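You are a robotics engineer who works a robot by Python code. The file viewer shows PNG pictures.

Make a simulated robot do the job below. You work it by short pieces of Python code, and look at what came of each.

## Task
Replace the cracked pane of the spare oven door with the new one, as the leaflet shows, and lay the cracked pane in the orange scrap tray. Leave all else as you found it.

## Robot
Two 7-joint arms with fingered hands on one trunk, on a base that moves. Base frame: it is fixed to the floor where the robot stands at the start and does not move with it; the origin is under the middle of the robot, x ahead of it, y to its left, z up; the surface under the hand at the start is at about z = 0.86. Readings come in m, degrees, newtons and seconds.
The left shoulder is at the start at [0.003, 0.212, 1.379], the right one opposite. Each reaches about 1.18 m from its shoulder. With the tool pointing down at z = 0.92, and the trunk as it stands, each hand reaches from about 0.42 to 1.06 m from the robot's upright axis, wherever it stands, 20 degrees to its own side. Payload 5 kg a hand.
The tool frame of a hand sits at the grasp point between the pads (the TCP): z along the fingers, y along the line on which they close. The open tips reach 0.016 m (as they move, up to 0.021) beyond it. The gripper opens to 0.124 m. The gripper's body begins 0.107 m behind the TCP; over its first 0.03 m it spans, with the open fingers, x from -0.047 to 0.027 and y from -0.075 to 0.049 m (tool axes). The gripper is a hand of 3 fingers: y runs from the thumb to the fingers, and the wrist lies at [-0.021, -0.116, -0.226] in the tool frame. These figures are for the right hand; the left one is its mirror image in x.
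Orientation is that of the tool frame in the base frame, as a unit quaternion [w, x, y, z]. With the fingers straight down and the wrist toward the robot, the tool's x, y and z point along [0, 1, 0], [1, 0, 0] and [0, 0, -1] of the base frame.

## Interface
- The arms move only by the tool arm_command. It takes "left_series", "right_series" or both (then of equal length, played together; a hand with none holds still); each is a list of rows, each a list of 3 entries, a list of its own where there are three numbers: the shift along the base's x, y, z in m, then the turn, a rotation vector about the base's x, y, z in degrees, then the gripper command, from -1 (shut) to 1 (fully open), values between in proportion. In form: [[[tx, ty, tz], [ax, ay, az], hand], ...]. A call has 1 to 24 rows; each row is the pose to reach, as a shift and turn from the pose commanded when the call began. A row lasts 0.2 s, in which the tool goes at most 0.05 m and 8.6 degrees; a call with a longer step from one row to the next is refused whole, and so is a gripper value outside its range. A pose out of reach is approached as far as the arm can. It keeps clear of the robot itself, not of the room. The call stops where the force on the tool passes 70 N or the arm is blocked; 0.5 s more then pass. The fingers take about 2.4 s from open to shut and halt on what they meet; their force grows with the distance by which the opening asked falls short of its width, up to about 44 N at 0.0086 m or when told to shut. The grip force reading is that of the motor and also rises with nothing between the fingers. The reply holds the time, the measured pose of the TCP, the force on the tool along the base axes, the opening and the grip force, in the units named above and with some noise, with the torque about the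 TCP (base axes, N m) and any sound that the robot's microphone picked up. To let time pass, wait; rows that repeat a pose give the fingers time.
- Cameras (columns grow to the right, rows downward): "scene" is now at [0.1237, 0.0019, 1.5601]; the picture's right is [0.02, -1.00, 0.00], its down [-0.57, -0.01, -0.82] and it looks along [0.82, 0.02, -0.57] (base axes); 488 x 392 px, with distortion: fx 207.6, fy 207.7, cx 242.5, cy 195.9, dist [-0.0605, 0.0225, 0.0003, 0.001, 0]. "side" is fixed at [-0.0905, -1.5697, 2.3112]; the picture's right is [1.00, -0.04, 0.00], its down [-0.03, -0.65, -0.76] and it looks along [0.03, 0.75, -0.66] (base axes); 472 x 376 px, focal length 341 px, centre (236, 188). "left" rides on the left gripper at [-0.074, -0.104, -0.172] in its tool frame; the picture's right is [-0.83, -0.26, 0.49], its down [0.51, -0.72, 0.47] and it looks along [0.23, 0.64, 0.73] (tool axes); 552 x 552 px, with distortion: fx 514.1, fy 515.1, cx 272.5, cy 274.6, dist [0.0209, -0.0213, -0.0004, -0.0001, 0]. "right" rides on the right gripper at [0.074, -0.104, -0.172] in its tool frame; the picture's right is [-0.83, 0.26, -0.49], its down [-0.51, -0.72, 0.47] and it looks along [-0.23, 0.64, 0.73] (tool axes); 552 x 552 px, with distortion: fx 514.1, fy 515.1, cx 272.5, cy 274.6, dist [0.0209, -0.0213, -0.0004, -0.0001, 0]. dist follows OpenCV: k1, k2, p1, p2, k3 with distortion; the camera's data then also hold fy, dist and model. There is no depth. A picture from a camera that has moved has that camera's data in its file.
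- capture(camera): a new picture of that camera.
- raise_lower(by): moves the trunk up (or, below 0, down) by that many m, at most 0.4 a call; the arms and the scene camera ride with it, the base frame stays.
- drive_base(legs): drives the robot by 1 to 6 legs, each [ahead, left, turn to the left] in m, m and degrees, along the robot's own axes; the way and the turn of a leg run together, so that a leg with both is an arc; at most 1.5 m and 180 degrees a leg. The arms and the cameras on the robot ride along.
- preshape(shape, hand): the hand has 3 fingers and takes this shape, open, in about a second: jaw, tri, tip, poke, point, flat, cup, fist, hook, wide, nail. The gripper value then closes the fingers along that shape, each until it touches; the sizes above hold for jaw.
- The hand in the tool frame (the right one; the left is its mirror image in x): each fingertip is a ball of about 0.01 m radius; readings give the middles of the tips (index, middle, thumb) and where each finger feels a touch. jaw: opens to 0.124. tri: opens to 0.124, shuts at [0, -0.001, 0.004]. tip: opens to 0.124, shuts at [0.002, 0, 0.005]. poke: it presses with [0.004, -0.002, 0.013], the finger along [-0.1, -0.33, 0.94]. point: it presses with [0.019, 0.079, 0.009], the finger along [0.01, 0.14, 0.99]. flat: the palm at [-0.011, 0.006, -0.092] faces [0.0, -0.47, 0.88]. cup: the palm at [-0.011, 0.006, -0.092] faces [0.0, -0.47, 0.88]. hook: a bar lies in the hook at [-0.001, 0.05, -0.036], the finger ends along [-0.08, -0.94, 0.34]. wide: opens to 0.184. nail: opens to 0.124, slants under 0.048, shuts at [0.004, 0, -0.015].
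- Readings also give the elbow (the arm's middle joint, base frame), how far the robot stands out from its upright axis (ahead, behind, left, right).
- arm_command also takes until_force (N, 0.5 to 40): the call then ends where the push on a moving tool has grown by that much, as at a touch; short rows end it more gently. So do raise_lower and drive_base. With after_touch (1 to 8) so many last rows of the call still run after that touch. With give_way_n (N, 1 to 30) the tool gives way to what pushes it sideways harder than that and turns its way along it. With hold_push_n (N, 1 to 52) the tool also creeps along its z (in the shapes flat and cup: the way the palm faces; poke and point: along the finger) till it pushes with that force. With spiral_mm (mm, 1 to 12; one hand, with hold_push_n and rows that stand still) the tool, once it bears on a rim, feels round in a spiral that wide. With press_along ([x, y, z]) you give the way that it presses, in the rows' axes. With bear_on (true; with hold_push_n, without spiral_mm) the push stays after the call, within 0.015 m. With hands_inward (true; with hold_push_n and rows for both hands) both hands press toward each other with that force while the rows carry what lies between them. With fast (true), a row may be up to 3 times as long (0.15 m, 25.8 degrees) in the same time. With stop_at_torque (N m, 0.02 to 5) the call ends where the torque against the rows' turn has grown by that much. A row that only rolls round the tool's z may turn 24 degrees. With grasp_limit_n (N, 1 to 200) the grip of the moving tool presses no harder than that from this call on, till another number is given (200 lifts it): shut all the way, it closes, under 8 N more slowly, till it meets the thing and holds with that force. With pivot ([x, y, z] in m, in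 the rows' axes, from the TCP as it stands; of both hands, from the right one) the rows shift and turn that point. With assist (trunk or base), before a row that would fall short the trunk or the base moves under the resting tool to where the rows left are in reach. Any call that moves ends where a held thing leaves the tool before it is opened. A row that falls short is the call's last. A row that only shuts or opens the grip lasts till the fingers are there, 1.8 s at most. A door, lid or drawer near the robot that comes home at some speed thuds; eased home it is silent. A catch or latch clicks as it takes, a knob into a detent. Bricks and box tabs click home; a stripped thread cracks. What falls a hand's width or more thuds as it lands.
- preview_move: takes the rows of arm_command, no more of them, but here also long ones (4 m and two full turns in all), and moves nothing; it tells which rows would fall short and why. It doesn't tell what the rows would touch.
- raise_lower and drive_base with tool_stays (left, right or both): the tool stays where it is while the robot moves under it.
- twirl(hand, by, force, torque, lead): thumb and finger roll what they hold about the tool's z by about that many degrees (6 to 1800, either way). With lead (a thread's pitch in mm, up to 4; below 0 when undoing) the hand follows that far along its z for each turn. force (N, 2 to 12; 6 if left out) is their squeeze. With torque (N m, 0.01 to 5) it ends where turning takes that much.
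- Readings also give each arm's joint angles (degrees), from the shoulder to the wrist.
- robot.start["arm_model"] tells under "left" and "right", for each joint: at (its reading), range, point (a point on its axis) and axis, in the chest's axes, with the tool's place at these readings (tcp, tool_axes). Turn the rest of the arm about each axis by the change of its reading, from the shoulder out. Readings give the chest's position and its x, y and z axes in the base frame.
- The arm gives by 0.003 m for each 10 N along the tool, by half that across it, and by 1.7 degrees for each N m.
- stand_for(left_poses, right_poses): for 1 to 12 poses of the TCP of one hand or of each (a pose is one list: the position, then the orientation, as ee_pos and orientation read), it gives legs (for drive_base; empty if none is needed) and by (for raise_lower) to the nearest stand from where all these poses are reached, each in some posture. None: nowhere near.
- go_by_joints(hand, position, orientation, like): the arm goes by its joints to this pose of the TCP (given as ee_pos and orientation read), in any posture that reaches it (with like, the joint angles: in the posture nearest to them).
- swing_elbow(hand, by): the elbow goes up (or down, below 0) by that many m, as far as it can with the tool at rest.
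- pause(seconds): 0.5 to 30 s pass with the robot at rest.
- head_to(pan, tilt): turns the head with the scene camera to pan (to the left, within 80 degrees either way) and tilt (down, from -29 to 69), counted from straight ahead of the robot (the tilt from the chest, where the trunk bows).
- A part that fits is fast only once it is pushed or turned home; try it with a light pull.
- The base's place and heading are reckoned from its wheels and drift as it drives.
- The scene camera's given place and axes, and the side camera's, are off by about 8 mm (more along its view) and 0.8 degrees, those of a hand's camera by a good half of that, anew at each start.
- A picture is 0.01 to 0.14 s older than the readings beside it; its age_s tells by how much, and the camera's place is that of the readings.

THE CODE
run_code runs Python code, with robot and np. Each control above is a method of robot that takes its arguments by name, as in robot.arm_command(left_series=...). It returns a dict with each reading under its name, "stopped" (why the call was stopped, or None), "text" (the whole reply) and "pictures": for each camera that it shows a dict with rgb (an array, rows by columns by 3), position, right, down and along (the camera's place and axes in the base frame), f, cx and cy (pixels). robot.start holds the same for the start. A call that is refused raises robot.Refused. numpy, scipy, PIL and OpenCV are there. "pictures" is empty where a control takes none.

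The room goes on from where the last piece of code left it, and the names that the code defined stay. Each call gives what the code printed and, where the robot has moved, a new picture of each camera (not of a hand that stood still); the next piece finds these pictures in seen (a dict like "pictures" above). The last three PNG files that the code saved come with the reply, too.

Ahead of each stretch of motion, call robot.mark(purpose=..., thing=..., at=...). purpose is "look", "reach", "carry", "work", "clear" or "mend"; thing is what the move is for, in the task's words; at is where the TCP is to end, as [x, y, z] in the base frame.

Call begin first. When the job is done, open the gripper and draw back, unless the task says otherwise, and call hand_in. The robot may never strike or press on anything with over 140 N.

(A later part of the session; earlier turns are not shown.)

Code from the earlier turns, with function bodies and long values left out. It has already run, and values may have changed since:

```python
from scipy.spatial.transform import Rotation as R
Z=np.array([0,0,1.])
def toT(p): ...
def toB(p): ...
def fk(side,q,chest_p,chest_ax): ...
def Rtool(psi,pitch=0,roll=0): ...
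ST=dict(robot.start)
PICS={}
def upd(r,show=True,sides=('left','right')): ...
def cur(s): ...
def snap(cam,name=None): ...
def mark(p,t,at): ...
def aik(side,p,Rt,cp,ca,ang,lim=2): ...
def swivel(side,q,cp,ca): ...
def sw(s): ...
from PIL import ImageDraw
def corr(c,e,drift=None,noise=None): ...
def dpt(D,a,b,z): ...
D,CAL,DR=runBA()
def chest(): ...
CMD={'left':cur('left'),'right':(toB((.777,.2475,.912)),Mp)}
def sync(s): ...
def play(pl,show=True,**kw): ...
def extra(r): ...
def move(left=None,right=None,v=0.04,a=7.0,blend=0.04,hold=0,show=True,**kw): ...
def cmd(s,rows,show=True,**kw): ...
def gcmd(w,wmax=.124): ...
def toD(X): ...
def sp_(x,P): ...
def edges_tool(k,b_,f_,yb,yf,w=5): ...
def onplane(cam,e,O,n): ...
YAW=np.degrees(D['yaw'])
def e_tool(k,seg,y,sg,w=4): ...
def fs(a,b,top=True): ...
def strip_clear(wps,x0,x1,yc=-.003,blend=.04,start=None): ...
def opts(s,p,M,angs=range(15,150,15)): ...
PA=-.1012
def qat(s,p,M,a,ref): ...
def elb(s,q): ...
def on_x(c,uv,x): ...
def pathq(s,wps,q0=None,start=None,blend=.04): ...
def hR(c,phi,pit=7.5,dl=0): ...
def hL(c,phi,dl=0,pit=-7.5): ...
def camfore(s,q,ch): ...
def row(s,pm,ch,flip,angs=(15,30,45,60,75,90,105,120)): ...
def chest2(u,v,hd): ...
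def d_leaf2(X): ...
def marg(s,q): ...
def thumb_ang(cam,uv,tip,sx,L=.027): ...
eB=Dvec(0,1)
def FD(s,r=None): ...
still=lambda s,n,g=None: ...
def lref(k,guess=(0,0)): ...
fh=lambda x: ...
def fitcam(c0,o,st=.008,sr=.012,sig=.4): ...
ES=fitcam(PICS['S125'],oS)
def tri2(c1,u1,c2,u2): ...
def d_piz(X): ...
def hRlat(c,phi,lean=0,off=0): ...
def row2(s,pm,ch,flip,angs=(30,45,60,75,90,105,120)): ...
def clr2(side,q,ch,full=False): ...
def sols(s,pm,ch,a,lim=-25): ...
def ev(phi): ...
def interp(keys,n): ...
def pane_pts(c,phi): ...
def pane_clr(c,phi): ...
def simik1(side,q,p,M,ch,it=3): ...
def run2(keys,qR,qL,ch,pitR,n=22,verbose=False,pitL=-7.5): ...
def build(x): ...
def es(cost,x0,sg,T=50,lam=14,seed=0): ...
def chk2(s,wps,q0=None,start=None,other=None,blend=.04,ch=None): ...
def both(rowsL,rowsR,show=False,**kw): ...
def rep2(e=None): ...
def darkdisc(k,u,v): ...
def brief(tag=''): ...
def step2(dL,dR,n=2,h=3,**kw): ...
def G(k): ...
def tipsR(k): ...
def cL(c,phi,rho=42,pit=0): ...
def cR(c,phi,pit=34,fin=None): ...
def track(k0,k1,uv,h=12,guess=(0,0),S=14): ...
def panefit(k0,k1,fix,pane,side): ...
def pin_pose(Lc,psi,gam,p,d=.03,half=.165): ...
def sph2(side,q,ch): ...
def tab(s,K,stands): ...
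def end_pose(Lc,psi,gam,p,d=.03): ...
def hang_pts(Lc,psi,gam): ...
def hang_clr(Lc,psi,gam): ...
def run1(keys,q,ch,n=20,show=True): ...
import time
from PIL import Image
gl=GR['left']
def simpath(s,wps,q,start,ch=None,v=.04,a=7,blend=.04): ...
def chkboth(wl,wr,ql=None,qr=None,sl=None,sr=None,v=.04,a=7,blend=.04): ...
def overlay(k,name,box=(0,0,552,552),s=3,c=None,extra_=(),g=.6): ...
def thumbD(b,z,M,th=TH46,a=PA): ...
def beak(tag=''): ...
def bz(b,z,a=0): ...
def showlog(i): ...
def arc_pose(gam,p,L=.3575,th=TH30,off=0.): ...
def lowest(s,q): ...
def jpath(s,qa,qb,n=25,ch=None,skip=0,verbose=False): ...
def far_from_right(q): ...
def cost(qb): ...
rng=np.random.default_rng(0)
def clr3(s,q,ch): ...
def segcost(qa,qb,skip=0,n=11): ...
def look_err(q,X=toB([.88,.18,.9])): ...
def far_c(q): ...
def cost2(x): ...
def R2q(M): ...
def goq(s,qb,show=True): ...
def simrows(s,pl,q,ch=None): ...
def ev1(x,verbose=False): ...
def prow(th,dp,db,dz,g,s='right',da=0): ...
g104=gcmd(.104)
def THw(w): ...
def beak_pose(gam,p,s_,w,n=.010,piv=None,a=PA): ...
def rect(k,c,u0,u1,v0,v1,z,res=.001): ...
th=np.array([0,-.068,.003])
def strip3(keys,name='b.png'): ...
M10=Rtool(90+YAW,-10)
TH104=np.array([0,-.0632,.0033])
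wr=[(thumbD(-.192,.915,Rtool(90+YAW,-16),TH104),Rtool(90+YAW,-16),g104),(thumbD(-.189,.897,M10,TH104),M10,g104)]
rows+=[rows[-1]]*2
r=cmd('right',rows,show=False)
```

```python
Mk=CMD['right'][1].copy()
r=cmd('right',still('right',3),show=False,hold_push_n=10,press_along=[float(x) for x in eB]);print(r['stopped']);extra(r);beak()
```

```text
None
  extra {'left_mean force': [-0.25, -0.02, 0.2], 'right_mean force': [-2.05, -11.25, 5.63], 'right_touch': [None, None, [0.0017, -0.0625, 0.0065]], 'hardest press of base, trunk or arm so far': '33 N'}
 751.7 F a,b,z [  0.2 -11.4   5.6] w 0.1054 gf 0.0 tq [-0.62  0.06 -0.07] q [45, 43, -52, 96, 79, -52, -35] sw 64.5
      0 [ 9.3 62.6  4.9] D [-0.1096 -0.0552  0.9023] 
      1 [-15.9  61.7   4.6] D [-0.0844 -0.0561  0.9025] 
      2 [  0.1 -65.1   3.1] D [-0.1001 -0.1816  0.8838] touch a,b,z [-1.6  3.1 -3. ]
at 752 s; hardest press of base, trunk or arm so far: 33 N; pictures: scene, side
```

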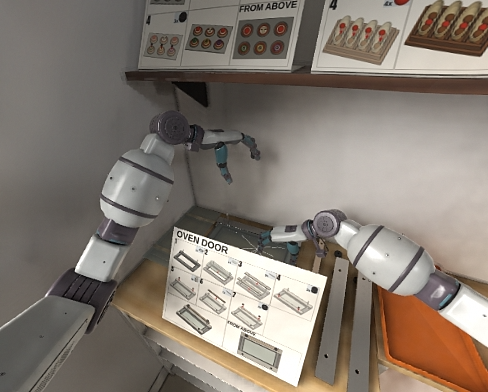

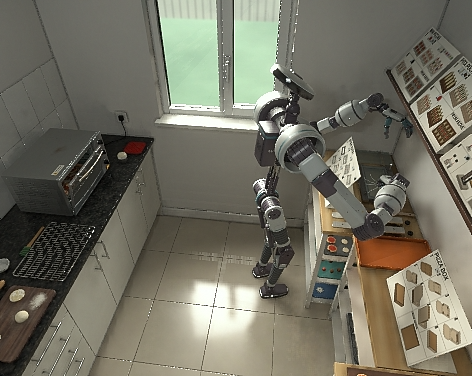

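```python
r=cmd('right',still('right',3),show=False,hold_push_n=9.5,press_along=[float(x) for x in eB]);print(r['stopped']);beak();print(np.array(r['right_force'])@eB)
```

```text
None
 752.4 F a,b,z [ -0.1 -13.2   5.7] w 0.1049 gf 0.1 tq [-0.58  0.02  0.02] q [45, 43, -52, 96, 79, -52, -35] sw 64.6
      0 [ 9.3 62.6  4.9] D [-0.1099 -0.0569  0.9014] 
      1 [-15.9  61.7   4.6] D [-0.0847 -0.0578  0.9016] 
      2 [ -0.4 -64.5   4.2] D [-0.0999 -0.1825  0.8819] touch a,b,z [-2.6  3.  -3.8]
-12.568275409284938
at 752 s; hardest press of base, trunk or arm so far: 33 N; pictures: scene, side
```

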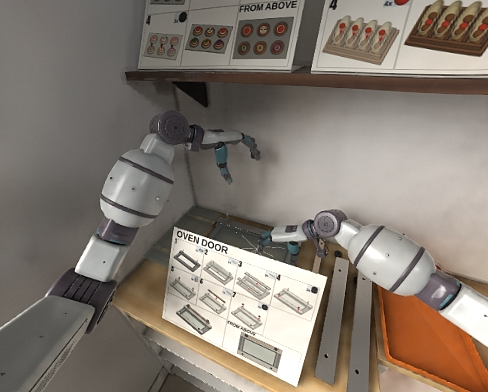

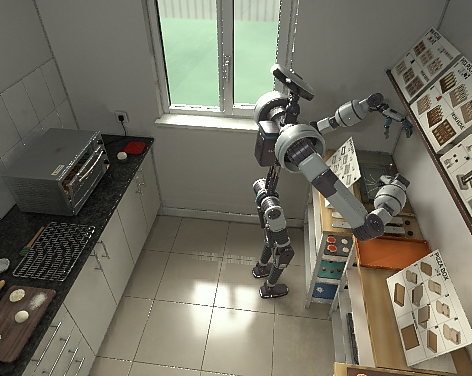

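```python
th=np.array([0,-.0645,.0035])
dps=[1.5,3.5,6,8.5,11,13.5,16,18.5,21,23.5,26,28.5,31,33,35,37,39,40.5,42,43,44]
dzs=np.r_[2,4,np.linspace(5.3,31,19)];dbs=np.interp(dps,[0,15,44],[0,0,4])
rows=[prow(th,dp,db/1000,dz/1000,g104) for dp,dz,db in zip(dps,dzs,dbs)];rows+=[rows[-1]]*3
mark('work','cracked pane',CMD['right'][0]+rows[-1][0])
r=cmd('right',rows,show=False,hold_push_n=10,press_along=[float(x) for x in eB]);print(r['stopped']);extra(r);beak();snap('right','R159');overlay('R159','a.png',(0,200,420,552),4,extra_=[]);snap('scene','S159');strip3(['S156','S159'])
```

```text
None
  extra {'left_mean force': [0.18, 0.12, -0.01], 'right_mean force': [-0.44, -0.99, -2.82], 'right_touch': [None, None, [0.0017, -0.0556, -0.0124]], 'hardest press of base, trunk or arm so far': '33 N'}
 757.6 F a,b,z [-0.2 -1.1 -2.8] w 0.105 gf 0.1 tq [0.05 0.01 0.03] q [21, 34, -21, 92, 124, -49, -85] sw 45.7
      0 [ 9.3 62.6  4.9] D [-0.1108 -0.0833  1.0119] 
      1 [-15.9  61.7   4.6] D [-0.0856 -0.084   1.0115] 
      2 [ -0.2 -65.3   2.8] D [-0.1006 -0.1601  0.9097] touch a,b,z [-1.9 -6.6 16.8]
at 758 s; hardest press of base, trunk or arm so far: 33 N; pictures: scene, right, side, a.png, b.png
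```

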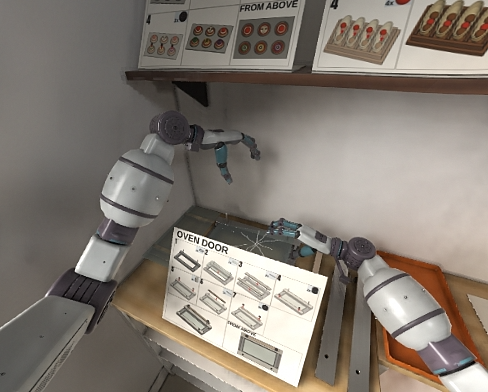

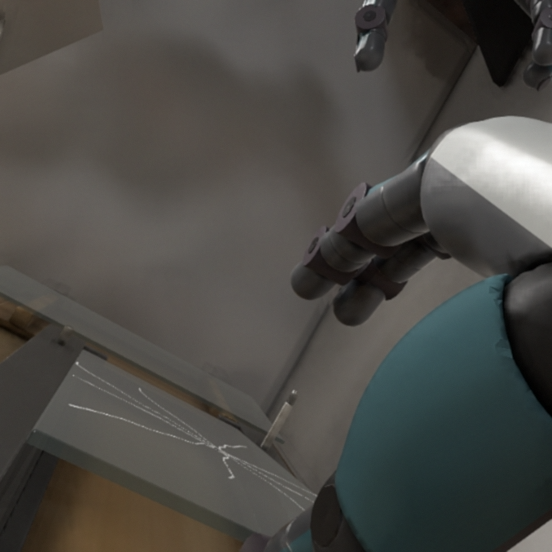

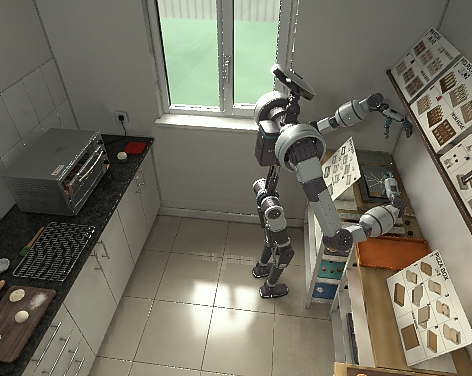

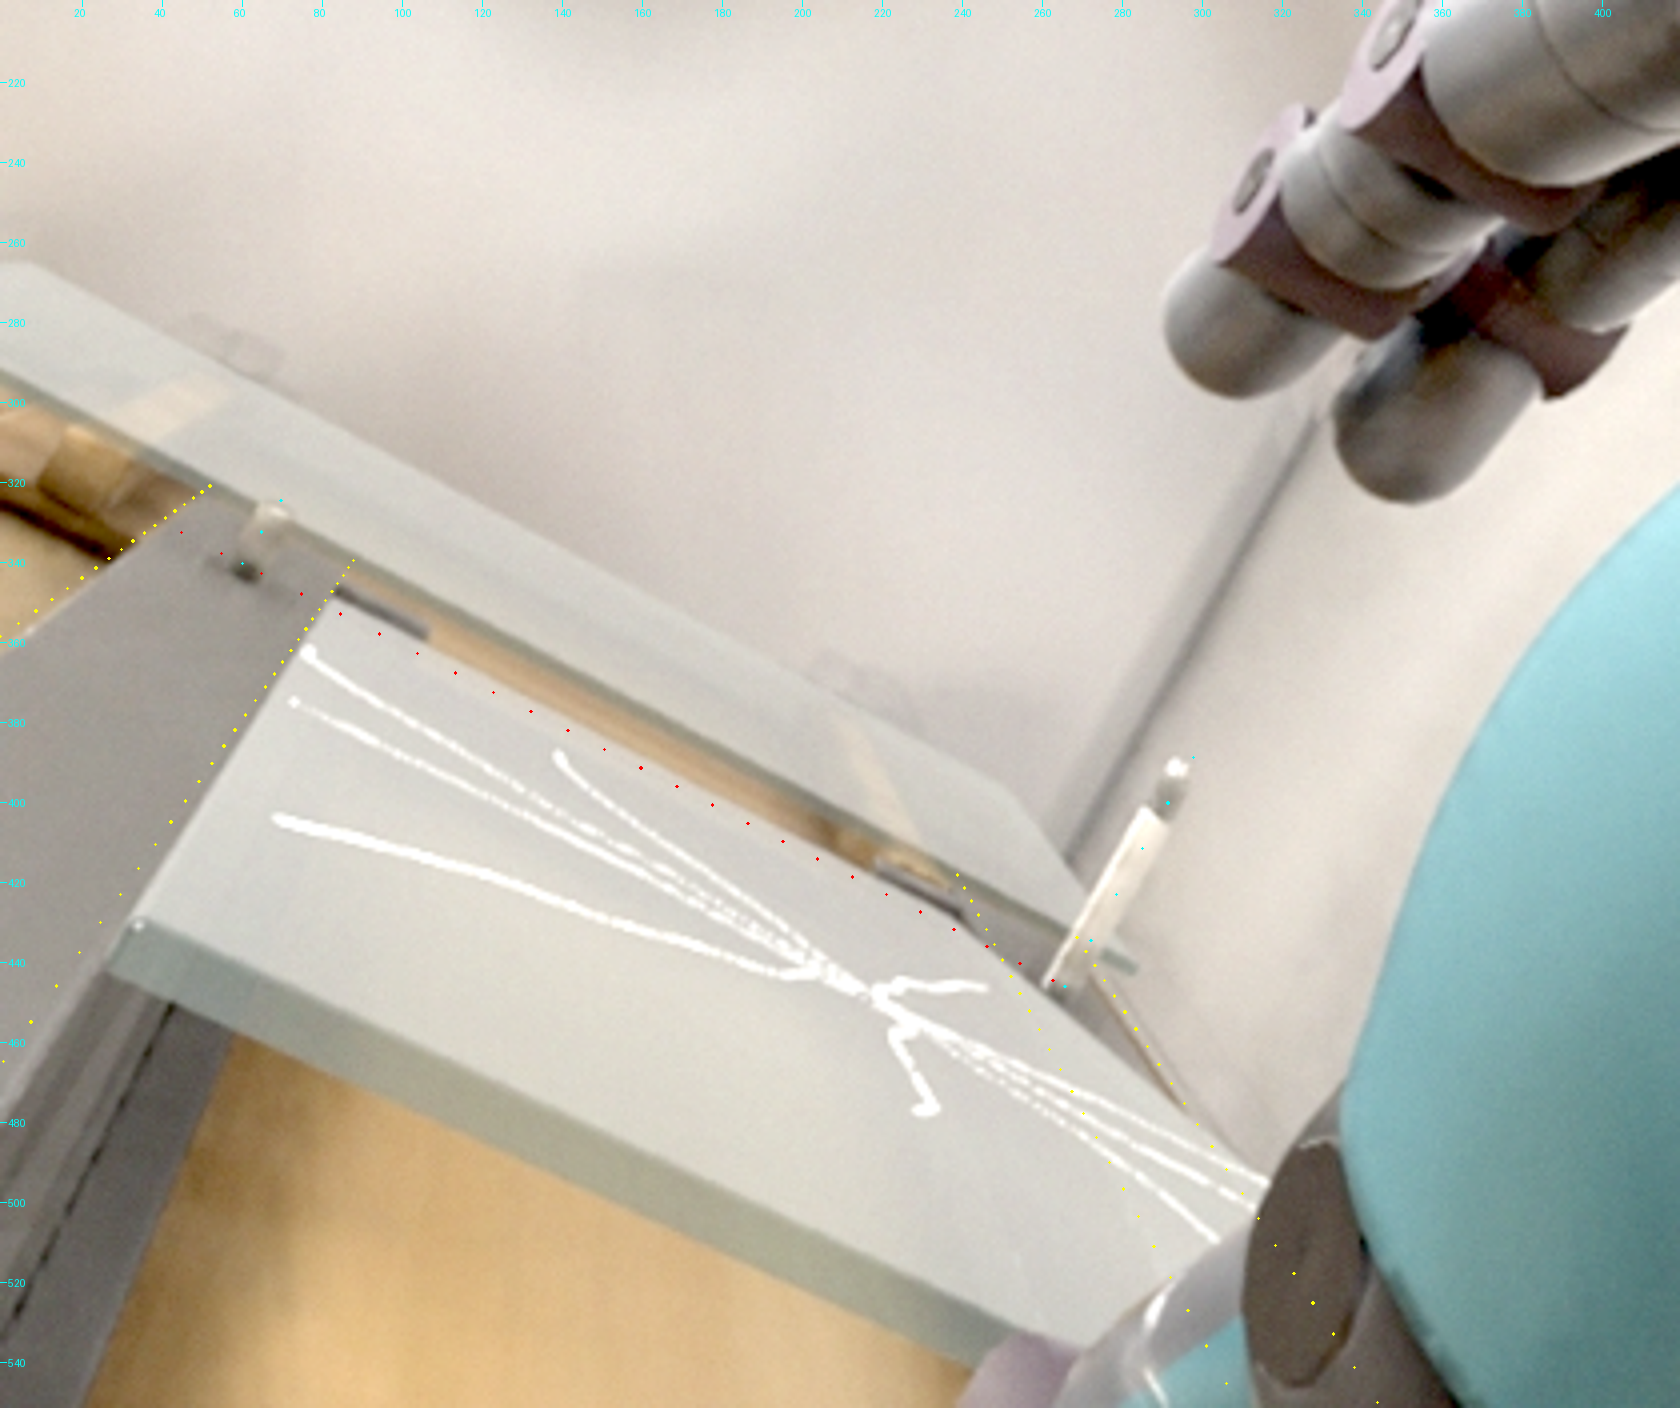

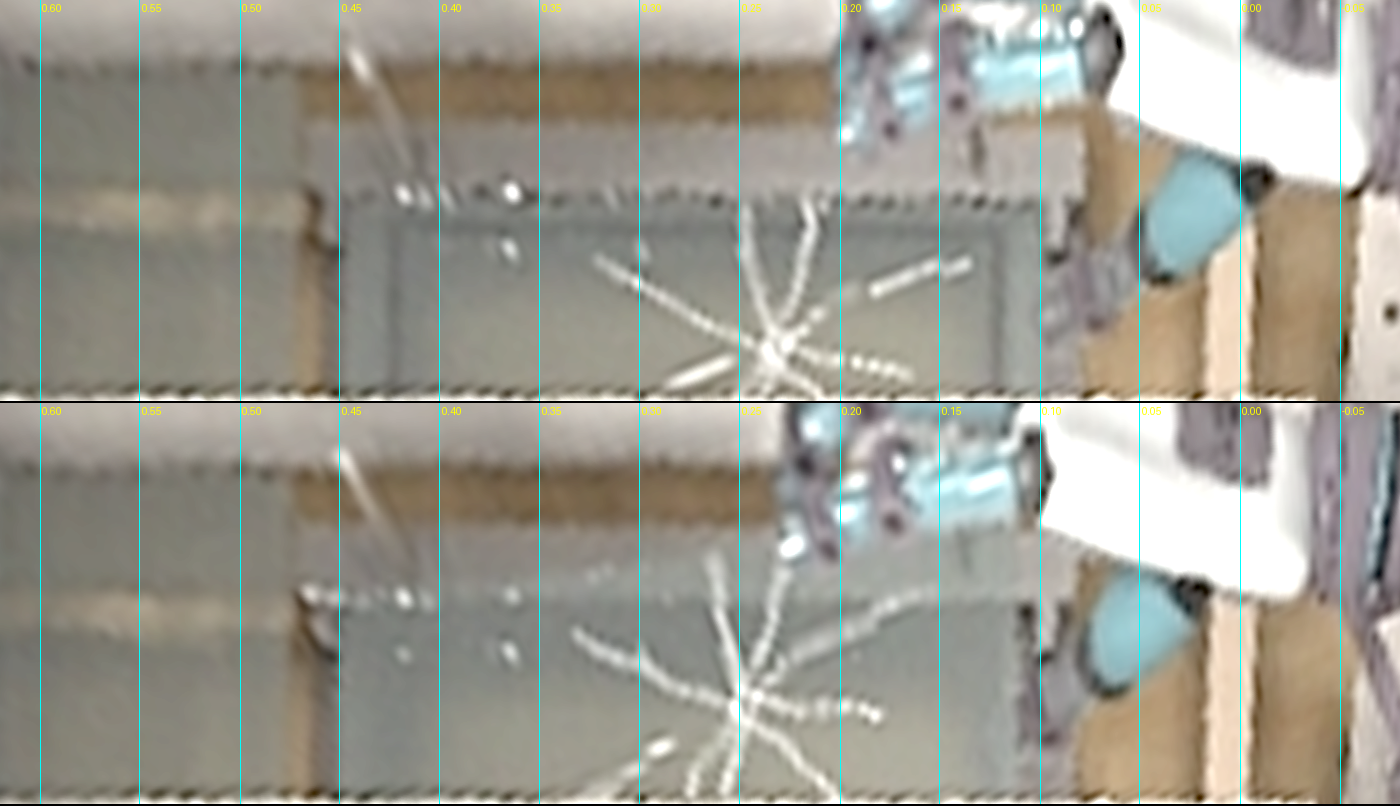

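```python
D['v']+=.0035
ch=chest();ql=np.array(ST['left_joint angles'],float);sync('left');p0,M0=CMD['left']
from scipy.spatial.transform import Slerp
def pathrows(P,Ms,n):
    P=np.array(P);Rs=R.from_matrix(np.array(Ms));d=np.maximum(np.linalg.norm(np.diff(P,axis=0),axis=1)/.04,np.degrees((Rs[1:]*Rs[:-1].inv()).magnitude())/7);s=np.r_[0,np.cumsum(d+1e-6)];t=np.linspace(0,s[-1],n+1)[1:];t[-1]=s[-1]
    Rr=Slerp(s,Rs)(t).as_matrix();return [(np.array([np.interp(x,s,P[:,j]) for j in range(3)]),Rr[i],gl) for i,x in enumerate(t)]
seedq=[np.array([30,8,5,122,45,-62,-8.]),np.array([-8,11,12,128,30,-10,-3.]),np.array([-48,16,14,128,26,55,-1.])]
seed=[fk('left',q,*ch)[:2] for q in seedq]
def build(x):
    return [(seed[i][0]+x[6*i:6*i+3],R.from_rotvec(x[6*i+3:6*i+6],degrees=True).as_matrix()@seed[i][1],gl) for i in range(3)]
def ev2(x,a0,verbose=False):
    q=qat('left',p0,M0,a0,ql);W=build(x);pl=pathrows([p0]+[w[0] for w in W],[M0]+[w[1] for w in W],18);c=0
    for p,M,_ in pl:
        q=simik1('left',q,p,M,ch);o=clr3('left',q,ch);c+=sum(max(0,.05-v[0])**2 for v in o.values())*30+.0002*max(0,15-marg('left',q))**2+.0001*max(0,abs(q[5])-88)**2
        if verbose: print(toT(p).round(2),q.round().astype(int).tolist(),round(swivel('left',q,*ch)),toT(elb('left',q)).round(2),{k:v for k,v in o.items() if v[0]<.06})
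    if verbose: print('far',far_from_right(q))
    return c+5*max(0,.07-far_from_right(q))
x=np.zeros(18);cb=ev2(x,14);t0=time.time();sc=np.tile([.01]*3+[2]*3,3)
while time.time()-t0<50:
    y=x+rng.normal(0,1,18)*sc*rng.choice([.5,1.5,4])*(rng.random(18)<.35);c_=ev2(y,14)
    if c_<cb: x,cb=y,c_
print(cb);ev2(x,14,True);XK=x.copy()
```

```text
0.0
[0.9  0.32 1.23] [48, 11, -11, 107, 49, -84, -13] 16 [0.44 0.42 1.05] {'leaf': (0.056, 'fore')}
[0.89 0.33 1.25] [46, 12, -12, 113, 41, -81, -11] 17 [0.42 0.42 1.04] {}
[0.88 0.34 1.26] [44, 13, -13, 118, 33, -79, -10] 18 [0.41 0.43 1.03] {}
[0.86 0.35 1.27] [42, 14, -15, 123, 23, -77, -8] 20 [0.4  0.42 1.02] {}
[0.85 0.37 1.28] [39, 14, -15, 127, 15, -74, -8] 20 [0.38 0.42 1.01] {}
[0.83 0.4  1.25] [29, 16, -10, 129, 15, -61, -6] 19 [0.31 0.41 0.97] {}
[0.81 0.44 1.22] [21, 17, -4, 129, 17, -48, -6] 18 [0.25 0.4  0.94] {}
[0.79 0.48 1.19] [13, 17, 1, 127, 21, -34, -5] 18 [0.19 0.38 0.93] {'leaf': (0.052, 'thumb')}
[0.76 0.51 1.16] [7, 17, 4, 123, 25, -20, -5] 20 [0.14 0.37 0.93] {'leaf': (0.057, 'cam')}
[0.74 0.55 1.13] [3, 19, 6, 119, 29, -6, -3] 23 [0.11 0.36 0.93] {'leaf': (0.05, 'cam'), 'left': (0.051, 'finger')}
[0.7  0.55 1.13] [-3, 19, 8, 121, 30, 1, -3] 26 [0.06 0.35 0.93] {'left': (0.05, 'finger'), 'sill': (0.058, 'fore')}
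[0.64 0.55 1.13] [-10, 20, 10, 124, 30, 9, -3] 30 [0.01 0.34 0.94] {'left': (0.057, 'finger')}
[0.59 0.54 1.12] [-17, 20, 12, 126, 29, 17, -3] 35 [-0.04  0.32  0.96] {}
[0.54 0.53 1.12] [-24, 20, 14, 128, 28, 25, -3] 40 [-0.09  0.3   0.98] {}
[0.49 0.53 1.12] [-31, 19, 16, 128, 27, 34, -2] 46 [-0.13  0.28  1.  ] {}
[0.44 0.52 1.12] [-36, 18, 18, 129, 26, 43, -1] 53 [-0.16  0.26  1.03] {}
[0.39 0.52 1.12] [-42, 17, 20, 128, 25, 51, 0] 61 [-0.19  0.24  1.05] {}
[0.34 0.51 1.12] [-46, 15, 22, 127, 24, 60, 2] 70 [-0.21  0.21  1.07] {}
far 0.08483949141196793
at 758 s; hardest press of base, trunk or arm so far: 33 N; pictures: none, as the robot has not moved
```

```python
qa=qat('left',p0,M0,14,ql);dzl=float(elb('left',qa)[2]-elb('left',ql)[2]);W=build(XK)
mark('clear','cracked pane',W[-1][0])
r=robot.swing_elbow(hand='left',by=dzl);upd(r,True,('left',));extra(r);print(sw('left'))
pl=pathrows([p0]+[w[0] for w in W],[M0]+[w[1] for w in W],36)
from scipy.ndimage import uniform_filter1d
q=np.array(ST['left_joint angles'],float);Qp=simrows('left',pl,q)
print(min(min(clr3('left',x,ch).values()) for x in Qp),max(np.degrees(R.from_matrix(pl[i+1][1]@pl[i][1].T).magnitude()) for i in range(35)))
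for a,b in((0,9),(9,18),(18,36)):
    Qp=simrows('left',pl[a:],np.array(ST['left_joint angles'],float));m=min(min(clr3('left',x,chest()).values()) for x in Qp)
    if m[0]<.035: print('too near',m);break
    r=play({'left':pl[a:b]},False);e=np.linalg.norm(np.array(ST['left_elbow'])-elb('left',Qp[b-a-1]))
    print(b,r['stopped'],[k for k in r if 'leant' in k],'elbow off by',round(e,3),toT(ST['left_elbow']).round(3),ST['left_joint angles'])
    if r['stopped'] or e>.03: break
beak()
```

```text
t 758.8 stopped: None {}
  left T [0.9125 0.307  1.2224] F [ 0.6 -0.4  0.6] w 0.1005 gf 0.0 q [50.3, 10.6, -11.5, 99.6, 56.4, -85.2, -14.7] elb [0.457 0.421 1.062]
  extra {'right_touch': [None, None, [0.0008, -0.0546, -0.0114]], 'hardest press of base, trunk or arm so far': '33 N'}
15.6
(0.047, 'finger') 4.525377477391383
9 None [] elbow off by 0.029 [0.378 0.454 1.028] [42.1, 18.2, -18.0, 125.3, 19.6, -74.5, -3.6]
18 None [] elbow off by 0.007 [0.137 0.374 0.931] [7.1, 19.4, 3.6, 123.5, 20.9, -19.1, 1.2]
36 None [] elbow off by 0.012 [-0.205  0.193  1.064] [-45.2, 12.4, 23.4, 126.7, 21.4, 59.0, 4.9]
 768.5 F a,b,z [ 0.8 -0.6 -2.3] w 0.1039 gf 0.1 tq [0.03 0.03 0.  ] q [21, 34, -21, 92, 124, -49, -85] sw 45.6
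      0 [ 9.3 62.6  4.9] D [-0.1107 -0.0862  1.0122] 
      1 [-15.9  61.7   4.6] D [-0.0855 -0.0869  1.0118] 
      2 [  0.5 -62.8   3.2] D [-0.1013 -0.1612  0.9118] touch a,b,z [-0.1 -7.9 16.2]
at 768 s; hardest press of base, trunk or arm so far: 33 N; pictures: scene, left, side
```

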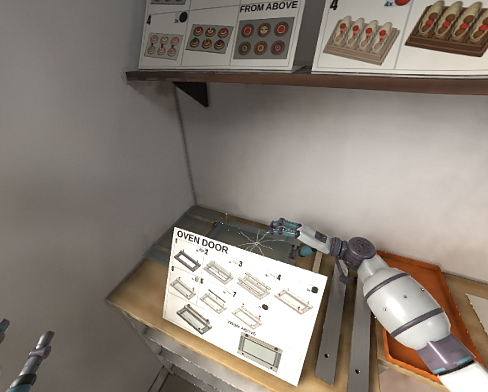

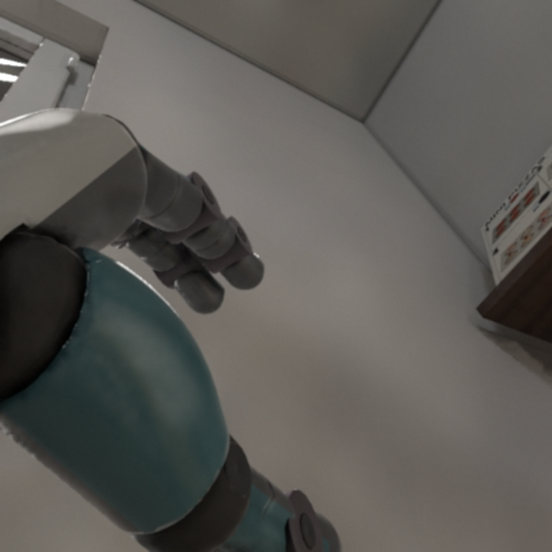

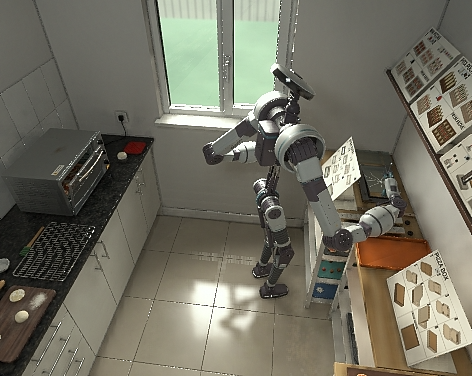

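```python
PIV=np.array([.1775,.879]);c0=toD(cur('right')[0]+cur('right')[1]@np.array([0,-.064,.003]));print(c0)
R0=np.hypot(PIV[0]-c0[1],c0[2]-PIV[1]);a0=np.degrees(np.arctan2(c0[2]-PIV[1],PIV[0]-c0[1]));print(R0,a0)
n=14;w_=np.ones(n);w_[:2]=(.3,.7);w_[-2:]=(.7,.3);f=np.cumsum(w_)/w_.sum();rows=[]
for x in f:
    al=np.radians(a0+(36-a0)*x);Rr=R0+(.329-R0)*min(1,x*1.15)**.7
    rows.append([bz(PIV[0]-Rr*np.cos(al)-c0[1],PIV[1]+Rr*np.sin(al)-c0[2]),[0,0,0],g104])
rows+=[rows[-1]]*2;sync('right')
mark('carry','cracked pane',CMD['right'][0]+rows[-1][0])
r=cmd('right',rows,show=False);print(r['stopped']);extra(r);beak();snap('right','R160')
```

```text
[-0.1008 -0.162   0.9109]
0.34103629369851396 5.374071381790609
None
  extra {'left_mean force': [-0.12, -0.13, 0.52], 'right_mean force': [-0.18, -0.9, -2.02], 'right_touch': [None, None, [-0.0002, -0.0537, -0.0001]], 'hardest press of base, trunk or arm so far': '33 N'}
 772.2 F a,b,z [-0.  -0.9 -2. ] w 0.1044 gf 0.0 tq [0.05 0.03 0.  ] q [35, 38, -29, 102, 115, -38, -62] sw 48.2
      0 [ 9.3 62.6  4.9] D [-0.1123 -0.0125  1.1751] 
      1 [-15.9  61.7   4.6] D [-0.0871 -0.0132  1.1746] 
      2 [  0.2 -63.3   4.5] D [-0.1025 -0.0869  1.0736] touch a,b,z [ 0.3  1.9 10.5]
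at 772 s; hardest press of base, trunk or arm so far: 33 N; pictures: scene, right, side
```

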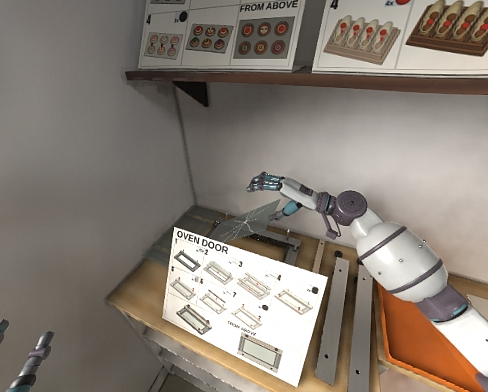

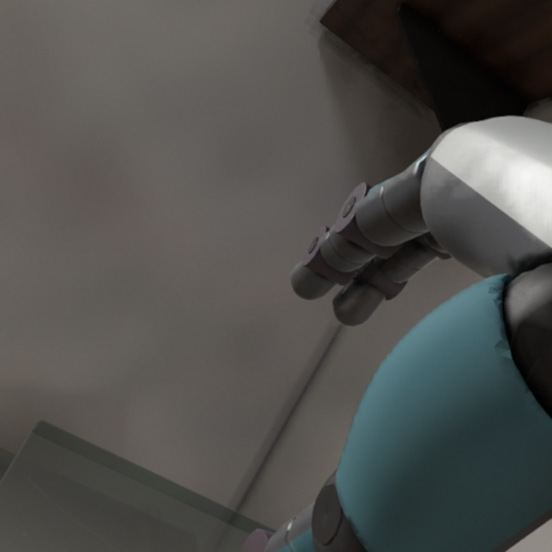

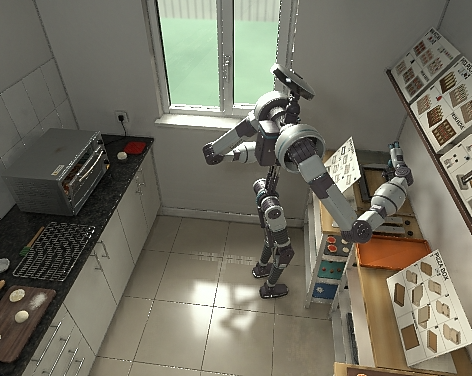

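```python
g45=gcmd(.045)
r=cmd('right',still('right',1,g45),show=False);print(r['stopped']);extra(r);beak();snap('right','R161')
```

```text
None
  extra {'left_mean force': [-0.07, 0.05, -0.05], 'right_mean force': [-0.28, -1.18, -1.63], 'right_touch': [None, None, [-0.0002, -0.0244, 0.0049]], 'hardest press of base, trunk or arm so far': '33 N'}
 775.3 F a,b,z [-0.  -1.2 -1.6] w 0.0408 gf 0.0 tq [-0.09  0.02 -0.02] q [35, 38, -29, 102, 115, -38, -62] sw 48.3
      0 [ 8.4 30.8  5. ] D [-0.1101 -0.0312  1.1502] 
      1 [-16.1  32.1   5.1] D [-0.0856 -0.0303  1.1513] 
      2 [ -0.3 -33.9   4. ] D [-0.1011 -0.0701  1.0985] touch a,b,z [-0.2  6.3  7.1]
at 775 s; hardest press of base, trunk or arm so far: 33 N; pictures: scene, right, side
```

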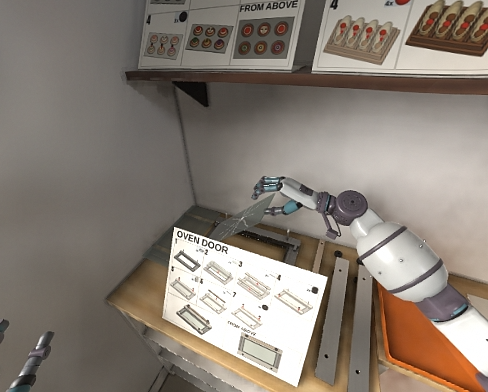

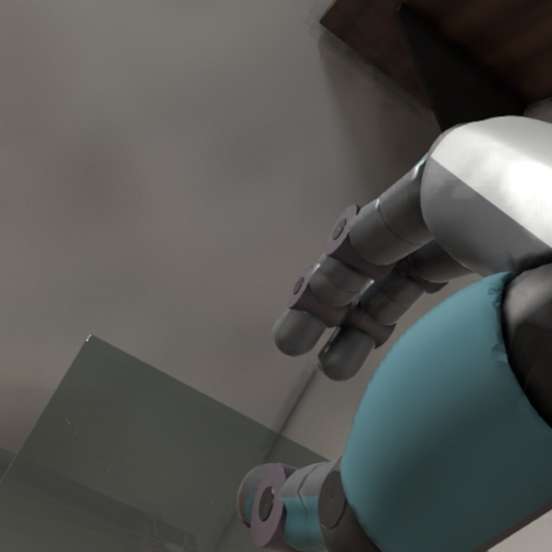

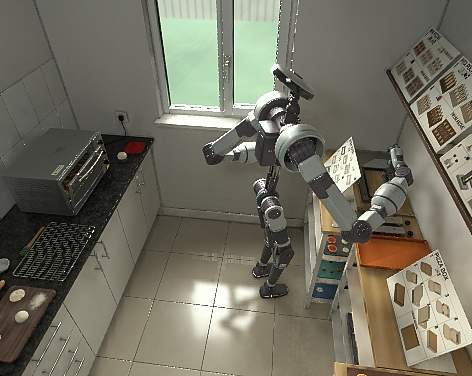

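```python
def end_pose(Lc,psi,gam,p,d=.035,roll=0):
    X=Lc+(.35-d)*(-np.cos(np.radians(gam))*ev(psi)+np.sin(np.radians(gam))*Z);M=Rtool(psi,-p,roll);return X-M@np.array([-.002,0,.0045]),M
Lp=toT(dpt(D,PA+.001,.1745,.874));print(Lp);PS=90+YAW
keys=[(*Lp,PS,45,47),(*Lp,PS,72,32),(Lp[0],Lp[1]-.03,.92,PS,72,32),(.875,.15,.93,PS-5,72,32),(.90,-.10,.935,55,72,32),(.99,-.30,.92,8,72,32),(1.04,-.314,.868,0,72,32),(1.047,-.314,.866,0,50,50),(1.047,-.314,.866,0,30,57),(1.047,-.314,.866,0,4,40)]
qe=run1(keys,np.array(ST['right_joint angles'],float),chest(),n=34)
```

```text
[0.8813 0.4536 0.874 ]
[0.88, 0.45, 0.87, 88.83, 45.0, 47.0] tcp [0.87 0.23 1.1 ] (0.088, 'self:cam') 41 [39, 40, -35, 102, 109, -37, -55] 53 ('stud+1', 0.014)
[0.88, 0.45, 0.87, 88.83, 52.77, 42.68] tcp [0.88 0.26 1.13] (0.093, 'self:cam') 41 [47, 40, -42, 103, 101, -37, -43] 56 ('stud+1', 0.014)
[0.88, 0.45, 0.87, 88.83, 60.54, 38.37] tcp [0.88 0.3  1.15] (0.097, 'self:cam') 42 [55, 38, -48, 102, 94, -38, -33] 58 ('stud+1', 0.014)
[0.88, 0.45, 0.87, 88.83, 68.31, 34.05] tcp [0.88 0.33 1.17] (0.098, 'self:cam') 44 [62, 35, -52, 99, 88, -41, -24] 59 ('stud+1', 0.015)
[0.88, 0.44, 0.89, 88.83, 72.0, 32.0] tcp [0.88 0.34 1.2 ] (0.083, 'shelf:wrist') 45 [65, 34, -53, 99, 86, -44, -20] 59 ('stud+1', 0.015)
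[0.88, 0.41, 0.92, 88.59, 72.0, 32.0] tcp [0.88 0.31 1.22] (0.056, 'shelf:wrist') 42 [66, 37, -51, 102, 88, -46, -19] 60 ('stud+1', 0.015)
[0.88, 0.37, 0.92, 87.78, 72.0, 32.0] tcp [0.87 0.27 1.23] (0.055, 'shelf:wrist') 38 [64, 42, -49, 105, 90, -46, -20] 61 ('stud+1', 0.053)
[0.88, 0.32, 0.92, 86.97, 72.0, 32.0] tcp [0.87 0.22 1.23] (0.053, 'shelf:wrist') 35 [62, 47, -47, 109, 93, -45, -21] 62 ('stud+1', 0.097)
[0.88, 0.28, 0.93, 86.16, 72.0, 32.0] tcp [0.87 0.18 1.23] (0.051, 'shelf:wrist') 32 [59, 52, -44, 112, 96, -45, -22] 64 ('p-rear', 0.102)
[0.88, 0.23, 0.93, 85.35, 72.0, 32.0] tcp [0.87 0.13 1.23] (0.048, 'shelf:wrist') 30 [56, 58, -41, 114, 101, -44, -25] 66 ('stud-1', 0.078)
[0.88, 0.19, 0.93, 84.54, 72.0, 32.0] tcp [0.86 0.09 1.23] (0.045, 'shelf:wrist') 28 [52, 63, -38, 116, 106, -44, -29] 69 ('stud-1', 0.037)
[0.88, 0.14, 0.93, 83.22, 72.0, 32.0] tcp [0.86 0.05 1.23] (0.043, 'shelf:wrist') 26 [48, 69, -35, 117, 112, -42, -33] 72 ('stud-1', 0.014)
[0.88, 0.1, 0.93, 78.13, 72.0, 32.0] tcp [0.86 0.   1.23] (0.042, 'shelf:wrist') 23 [42, 77, -32, 121, 114, -36, -33] 79 ('stud-1', 0.051)
[0.88, 0.06, 0.93, 73.04, 72.0, 32.0] tcp [ 0.85 -0.04  1.24] (0.045, 'shelf:wrist') 20 [35, 87, -29, 124, 122, -27, -37] 88 ('p-rear', 0.099)
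[0.89, 0.01, 0.93, 67.95, 72.0, 32.0] tcp [ 0.85 -0.08  1.24] (0.049, 'shelf:wrist') 18 [34, 98, -34, 126, 139, -18, -51] 99 ('p-rear', 0.097)
[0.89, -0.03, 0.93, 62.85, 72.0, 32.0] tcp [ 0.85 -0.12  1.24] (0.058, 'shelf:wrist') 11 [41, 104, -45, 128, 153, -14, -63] 104 ('p-rear', 0.095)
[0.9, -0.08, 0.93, 57.76, 72.0, 32.0] tcp [ 0.84 -0.16  1.24] (0.071, 'shelf:wrist') 5 [50, 109, -55, 129, 159, -12, -68] 107 ('p-rear', 0.095)
[0.91, -0.12, 0.93, 51.44, 72.0, 32.0] tcp [ 0.84 -0.19  1.24] (0.086, 'shelf:wrist') 3 [53, 113, -60, 130, 161, -8, -69] 108 ('p-rear', 0.091)
[0.92, -0.15, 0.93, 43.67, 72.0, 32.0] tcp [ 0.85 -0.22  1.23] (0.102, 'shelf:wrist') 2 [52, 116, -61, 132, 162, -1, -67] 111 ('p-rear', 0.083)
[0.94, -0.18, 0.93, 35.91, 72.0, 32.0] tcp [ 0.85 -0.24  1.23] (0.11, 'shelf:palm') 0 [49, 118, -60, 134, 163, 7, -65] 114 ('p-rear', 0.077)
[0.95, -0.21, 0.93, 28.14, 72.0, 32.0] tcp [ 0.86 -0.26  1.23] (0.112, 'shelf:palm') -2 [46, 120, -59, 135, 166, 14, -64] 117 ('p-rear', 0.072)
[0.97, -0.25, 0.92, 20.37, 72.0, 32.0] tcp [ 0.87 -0.28  1.23] (0.114, 'shelf:palm') -5 [42, 121, -57, 136, 170, 22, -64] 120 ('p-rear', 0.067)
[0.98, -0.28, 0.92, 12.6, 72.0, 32.0] tcp [ 0.88 -0.3   1.22] (0.116, 'shelf:palm') -10 [38, 121, -55, 137, 174, 30, -64] 122 ('p-rear', 0.063)
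[1.0, -0.3, 0.91, 6.03, 72.0, 32.0] tcp [ 0.9  -0.31  1.21] (0.118, 'rear:finger') -14 [34, 119, -52, 136, 179, 38, -65] 122 ('p-rear', 0.051)
[1.03, -0.31, 0.88, 1.19, 72.0, 32.0] tcp [ 0.93 -0.31  1.18] (0.089, 'rear:finger') -17 [29, 112, -48, 133, 181, 46, -68] 119 ('p-rear', 0.028)
[1.04, -0.31, 0.87, 0.0, 66.15, 36.79] tcp [ 0.91 -0.31  1.16] (0.113, 'rear:finger') -4 [32, 110, -56, 136, 169, 53, -61] 120 ('p-rear', 0.02)
[1.04, -0.31, 0.87, 0.0, 58.38, 43.14] tcp [ 0.88 -0.31  1.14] (0.145, 'piz:finger') 4 [33, 109, -66, 139, 153, 62, -53] 124 ('p-rear', 0.018)
[1.05, -0.31, 0.87, 0.0, 50.61, 49.5] tcp [ 0.84 -0.31  1.11] (0.15, 'self:cam') 3 [32, 106, -74, 140, 139, 73, -48] 129 ('p-rear', 0.015)
[1.05, -0.31, 0.87, 0.0, 42.84, 52.5] tcp [ 0.81 -0.31  1.08] (0.148, 'self:cam') 4 [29, 103, -80, 140, 130, 81, -46] 135 ('p-rear', 0.015)
[1.05, -0.31, 0.87, 0.0, 35.08, 55.22] tcp [ 0.79 -0.31  1.05] (0.145, 'self:cam') 6 [26, 98, -84, 138, 122, 88, -46] 140 ('p-rear', 0.015)
[1.05, -0.31, 0.87, 0.0, 27.31, 55.24] tcp [ 0.76 -0.31  1.01] (0.143, 'self:cam') 8 [24, 94, -87, 136, 118, 92, -45] 145 ('p-rear', 0.015)
[1.05, -0.31, 0.87, 0.0, 19.54, 50.16] tcp [ 0.75 -0.31  0.97] (0.144, 'self:cam') 9 [23, 93, -89, 134, 120, 90, -45] 147 ('p-rear', 0.015)
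[1.05, -0.31, 0.87, 0.0, 11.77, 45.08] tcp [ 0.74 -0.31  0.93] (0.145, 'self:cam') 11 [22, 90, -89, 133, 122, 88, -44] 149 ('p-rear', 0.015)
[1.05, -0.31, 0.87, 0.0, 4.0, 40.0] tcp [ 0.73 -0.31  0.89] (0.146, 'self:cam') 14 [22, 88, -90, 130, 126, 84, -44] 149 ('p-rear', 0.015)
at 775 s; hardest press of base, trunk or arm so far: 33 N; pictures: none, as the robot has not moved
```

```python
def clr4(s,q,ch):
    o=clr3(s,q,ch);X,r_,nm=sph2(s,q,ch);d=d_piz(X)-r_;o['piz']=(round(float(d.min()),3),nm[int(d.argmin())])
    k=[i for i,n in enumerate(nm) if n not in('finger','thumb')];d=np.hypot(np.maximum(0,.508-X[k,0]),np.maximum(0,X[k,2]-.885))-r_[k];o['table']=(round(float(d.min()),3),nm[k[int(d.argmin())]]);return o
def simkeys(keys,q,n=36,show=False,d=.035):
    ch=chest();mn=(9,);mg=999;j6=999;hc=(9,)
    for k in interp(keys,n):
        u,v,z,psi,gam,p=k[:6];ro=k[6] if len(k)>6 else 0;Lc=toB([u,v,z]);pm=end_pose(Lc,psi,gam,p,d,ro);q=simik1('right',q,*pm,ch,4);o=clr4('right',q,ch);kk=min(o,key=lambda x:o[x][0]);c=(o[kk][0],kk,o[kk][1])
        mn=min(mn,c);mg=min(mg,marg('right',q));j6=min(j6,abs(q[5]));h=hang_clr(Lc,psi,gam);hc=min(hc,h[::-1])
        if show: print(np.round(k,2).tolist(),'tcp',toT(pm[0]).round(2),c,int(marg('right',q)),q.round().astype(int).tolist(),round(swivel('right',q,*ch)),h)
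    return q,mn,round(mg),round(j6),hc
qh=simkeys(keys[:3],np.array(ST['right_joint angles'],float),12)[0];ph=end_pose(toB(keys[2][:3]),*keys[2][3:])
tail=[(1.04,-.314,.868,0,72,32),(1.047,-.314,.866,0,50,50),(1.047,-.314,.866,0,30,57),(1.047,-.314,.866,0,4,40)]
var={'late':keys[3:6],'early':[(.87,.33,.96,80,72,32),(.93,.2,.97,40,72,32),(1.0,.0,.95,8,72,32),(1.02,-.3,.92,0,72,32)],'mid':[(.875,.2,.93,PS-5,72,32),(.92,.05,.95,45,72,32),(1.0,-.12,.93,8,72,32),(1.02,-.3,.92,0,72,32)]}
for nm_,v_ in var.items():
    for a in(59,45,32,20):
        q=qat('right',*ph,a,qh);r_=simkeys([keys[2]]+list(v_)+tail,q);print(nm_,a,clr4('right',q,chest())['leaf'],r_[1:],r_[0].round(),round(swivel('right',r_[0],*chest())))
```

```text
late 59 (0.145, 'fore') ((0.042, 'shelf', 'wrist'), -17, 2, (0.013, 'stud+1')) [ 21.  88. -89. 130. 126.  84. -44.] 149
late 45 (0.103, 'fore') ((0.043, 'shelf', 'wrist'), 4, 8, (0.013, 'stud+1')) [-39.   8.  27. 130.  -4. -14.  29.] 52
late 32 (0.062, 'fore') ((0.043, 'shelf', 'wrist'), 4, 9, (0.013, 'stud+1')) [-37.   3.  30. 130.  15. -15.   7.] 46
late 20 (0.028, 'fore') ((0.028, 'leaf', 'fore'), 4, 10, (0.013, 'stud+1')) [-34.  -1.  33. 130.  31. -17. -12.] 40
early 59 (0.145, 'fore') ((0.017, 'shelf', 'wrist'), 3, 45, (0.013, 'stud+1')) [ 28.  88. -96. 130. -54. -84. 136.] 149
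early 45 (0.103, 'fore') ((0.017, 'shelf', 'wrist'), 3, 8, (0.013, 'stud+1')) [-40.  10.  26. 130. -13. -15.  39.] 55
early 32 (0.062, 'fore') ((0.02, 'shelf', 'wrist'), 3, 8, (0.013, 'stud+1')) [-38.   5.  29. 130.   8. -15.  15.] 48
early 20 (0.028, 'fore') ((0.024, 'shelf', 'wrist'), 3, 9, (0.013, 'stud+1')) [-35.   1.  31. 130.  24. -16.  -4.] 43
mid 59 (0.145, 'fore') ((0.045, 'shelf', 'wrist'), 2, 31, (0.009, 'stud-1')) [ 28.  88. -96. 130. -54. -84. 136.] 149
mid 45 (0.103, 'fore') ((0.044, 'shelf', 'wrist'), 2, 8, (0.009, 'stud-1')) [-40.   9.  27. 130.  -8. -15.  34.] 53
mid 32 (0.062, 'fore') ((0.043, 'shelf', 'wrist'), 2, 8, (0.009, 'stud-1')) [-37.   4.  29. 130.  11. -15.  12.] 48
mid 20 (0.028, 'fore') ((0.028, 'leaf', 'fore'), 2, 9, (0.009, 'stud-1')) [-35.   0.  32. 130.  26. -16.  -6.] 42
at 775 s; hardest press of base, trunk or arm so far: 33 N; pictures: none, as the robot has not moved
```

```python
def simkeys(keys,q,n=36,show=False,d=.035,ch=None):
    ch=ch or chest();mn=(9,);mg=999;j6=999;hc=(9,)
    for k in interp(keys,n):
        u,v,z,psi,gam,p=k[:6];ro=k[6] if len(k)>6 else 0;Lc=toB([u,v,z]);pm=end_pose(Lc,psi,gam,p,d,ro);q=simik1('right',q,*pm,ch,4);o=clr4('right',q,ch);kk=min(o,key=lambda x:o[x][0]);c=(o[kk][0],kk,o[kk][1])
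        mn=min(mn,c);mg=min(mg,marg('right',q));j6=min(j6,abs(q[5]));h=hang_clr(Lc,psi,gam);hc=min(hc,h[::-1])
        if show: print(np.round(k,2).tolist(),'tcp',toT(pm[0]).round(2),c,int(marg('right',q)),q.round().astype(int).tolist(),round(swivel('right',q,*ch)),h)
    return q,mn,round(mg),round(j6),hc
def chshift(du,dv,dh=0):
    cp,ca=chest();b=np.array([*ST['robot x, y, heading'][:2],0]);Rz=R.from_euler('z',dh,degrees=True).as_matrix()
    return b+toB([du,dv,0])+Rz@(np.array(cp)-b),np.array(ca)@Rz.T
k3=(.875,.22,.93,PS,72,32);qh=simkeys(keys[:3]+[k3],np.array(ST['right_joint angles'],float),16)[0];ph=end_pose(toB(k3[:3]),*k3[3:])
tail2=[(1.04,-.314,.868,0,72,32),(1.047,-.314,.866,0,50,42),(1.047,-.314,.866,0,30,45),(1.047,-.314,.866,0,4,40)]
var={'late':[(.875,.1,.93,80,72,32),(.90,-.10,.935,55,72,32),(.99,-.30,.92,8,72,32)],'mid':[(.875,.14,.94,PS-8,72,32),(.92,.02,.95,45,72,32),(1.0,-.14,.93,8,72,32),(1.02,-.3,.92,0,72,32)]}
for du,dv in((-.1,0),(-.16,0),(-.22,0),(-.16,-.1)):
    q=qh.copy()
    for f in np.linspace(0,1,9): q=simik1('right',q,*ph,chshift(du*f,dv*f))
    c_=chshift(du,dv);a_=swivel('right',q,*c_)
    for nm_,v_ in var.items():
        for a in(a_,42):
            qq=min(aik('right',*ph,*c_,a),key=lambda x:np.abs(x-q).sum());r_=simkeys([k3]+list(v_)+tail2,qq,ch=c_);print(du,dv,nm_,round(a),r_[1:],r_[0].round(),round(swivel('right',r_[0],*c_)))
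```

```text
-0.1 0 late 59 ((0.042, 'shelf', 'wrist'), -18, 2, (0.015, 'p-rear')) [ -1.  87. -54. 123. 133.  72. -47.] 131
-0.1 0 late 42 ((0.041, 'shelf', 'wrist'), 12, 21, (0.015, 'p-rear')) [-28.  15.  25. 123.  -3. -21.  30.] 44
-0.1 0 mid 59 ((0.033, 'shelf', 'wrist'), 12, 31, (0.015, 'p-rear')) [ 21.  87. -77. 123. -47. -73. 134.] 133
-0.1 0 mid 42 ((0.032, 'shelf', 'wrist'), 12, 21, (0.015, 'p-rear')) [-28.  16.  25. 123.  -5. -21.  33.] 45
-0.16 0 late 56 ((0.042, 'shelf', 'wrist'), -6, 1, (0.015, 'p-rear')) [-71. 107.  10. 118. 142.  79. -32.] 147
-0.16 0 late 42 ((0.041, 'shelf', 'wrist'), 19, 24, (0.015, 'p-rear')) [-23.  24.  21. 118. -11. -24.  42.] 46
-0.16 0 mid 56 ((0.032, 'shelf', 'wrist'), 19, 33, (0.015, 'p-rear')) [ 15.  85. -64. 118. -44. -66. 132.] 125
-0.16 0 mid 42 ((0.031, 'shelf', 'wrist'), 19, 24, (0.015, 'p-rear')) [-23.  24.  21. 118. -12. -24.  45.] 48
-0.22 0 late 52 ((0.042, 'shelf', 'wrist'), 26, 19, (0.015, 'p-rear')) [  8.  81. -49. 111. -41. -58. 127.] 115
-0.22 0 late 42 ((0.037, 'self', 'cam'), 26, 25, (0.015, 'p-rear')) [-18.  35.  14. 111. -21. -27.  60.] 54
-0.22 0 mid 52 ((0.031, 'shelf', 'wrist'), 26, 35, (0.015, 'p-rear')) [  9.  81. -51. 111. -41. -58. 128.] 116
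-0.22 0 mid 42 ((0.03, 'shelf', 'wrist'), 26, 27, (0.015, 'p-rear')) [-18.  36.  14. 111. -22. -27.  62.] 56
-0.16 -0.1 late 54 ((0.042, 'shelf', 'wrist'), 15, 25, (0.015, 'p-rear')) [  8.  73. -49. 120. -40. -68. 115.] 103
-0.16 -0.1 late 42 ((0.041, 'shelf', 'wrist'), 15, 37, (0.015, 'p-rear')) [-19.  31.   5. 120. -33. -37.  66.] 49
-0.16 -0.1 mid 54 ((0.033, 'shelf', 'wrist'), 16, 39, (0.015, 'p-rear')) [  7.  73. -48. 120. -40. -68. 114.] 102
-0.16 -0.1 mid 42 ((0.032, 'shelf', 'wrist'), 16, 40, (0.015, 'p-rear')) [-19.  36.   2. 120. -36. -40.  73.] 55
at 775 s; hardest press of base, trunk or arm so far: 33 N; pictures: none, as the robot has not moved
```

```python
q0=np.array(ST['right_joint angles'],float);sync('right');k3=(.875,.27,.935,PS,72,32)
for a in(48,36,30):
    q=qat('right',*CMD['right'],a,q0);r1=simkeys(keys[:3]+[k3],q,18);ph=end_pose(toB(k3[:3]),*k3[3:]);qq=r1[0]
    for f in np.linspace(0,1,9): qq=simik1('right',qq,*ph,chshift(-.16*f,-.1*f))
    c_=chshift(-.16,-.1);r2=simkeys([k3]+var['late']+tail2,qq,ch=c_)
    print(a,round(elb('right',q)[2]-elb('right',q0)[2],3),r1[1:],round(swivel('right',r1[0],*chest())),round(swivel('right',qq,*c_)),clr4('right',qq,c_)['leaf'],r2[1:],r2[0].round(),round(swivel('right',r2[0],*c_)))
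PIV=np.array([.1745,.8745])
for k in((44,52,.327,.045),(45,50,.320,.045),(46,47,.314,.045)): print(toD(beak_pose(*k)[0]).round(4))
print(toD(CMD['right'][0]).round(4))
```

```text
48 -0.001 ((0.039, 'shelf', 'wrist'), 34, 37, (0.013, 'stud+1')) 62 53 (0.189, 'fore') ((0.037, 'shelf', 'wrist'), 16, 25, (0.015, 'p-rear')) [  6.  73. -47. 120. -40. -67. 114.] 102
36 -0.045 ((0.038, 'shelf', 'wrist'), 34, 48, (0.013, 'stud+1')) 48 40 (0.164, 'fore') ((0.036, 'shelf', 'wrist'), 16, 36, (0.015, 'p-rear')) [-19.  29.   6. 120. -31. -36.  62.] 46
30 -0.063 ((0.038, 'shelf', 'wrist'), 34, 53, (0.013, 'stud+1')) 41 35 (0.152, 'fore') ((0.036, 'shelf', 'wrist'), 16, 31, (0.015, 'p-rear')) [-17.  20.  11. 120. -23. -31.  47.] 35
[-0.1012 -0.0499  1.1229]
[-0.1012 -0.0401  1.1215]
[-0.1012 -0.0306  1.1202]
[-0.1015 -0.0534  1.1283]
at 775 s; hardest press of base, trunk or arm so far: 33 N; pictures: none, as the robot has not moved
```

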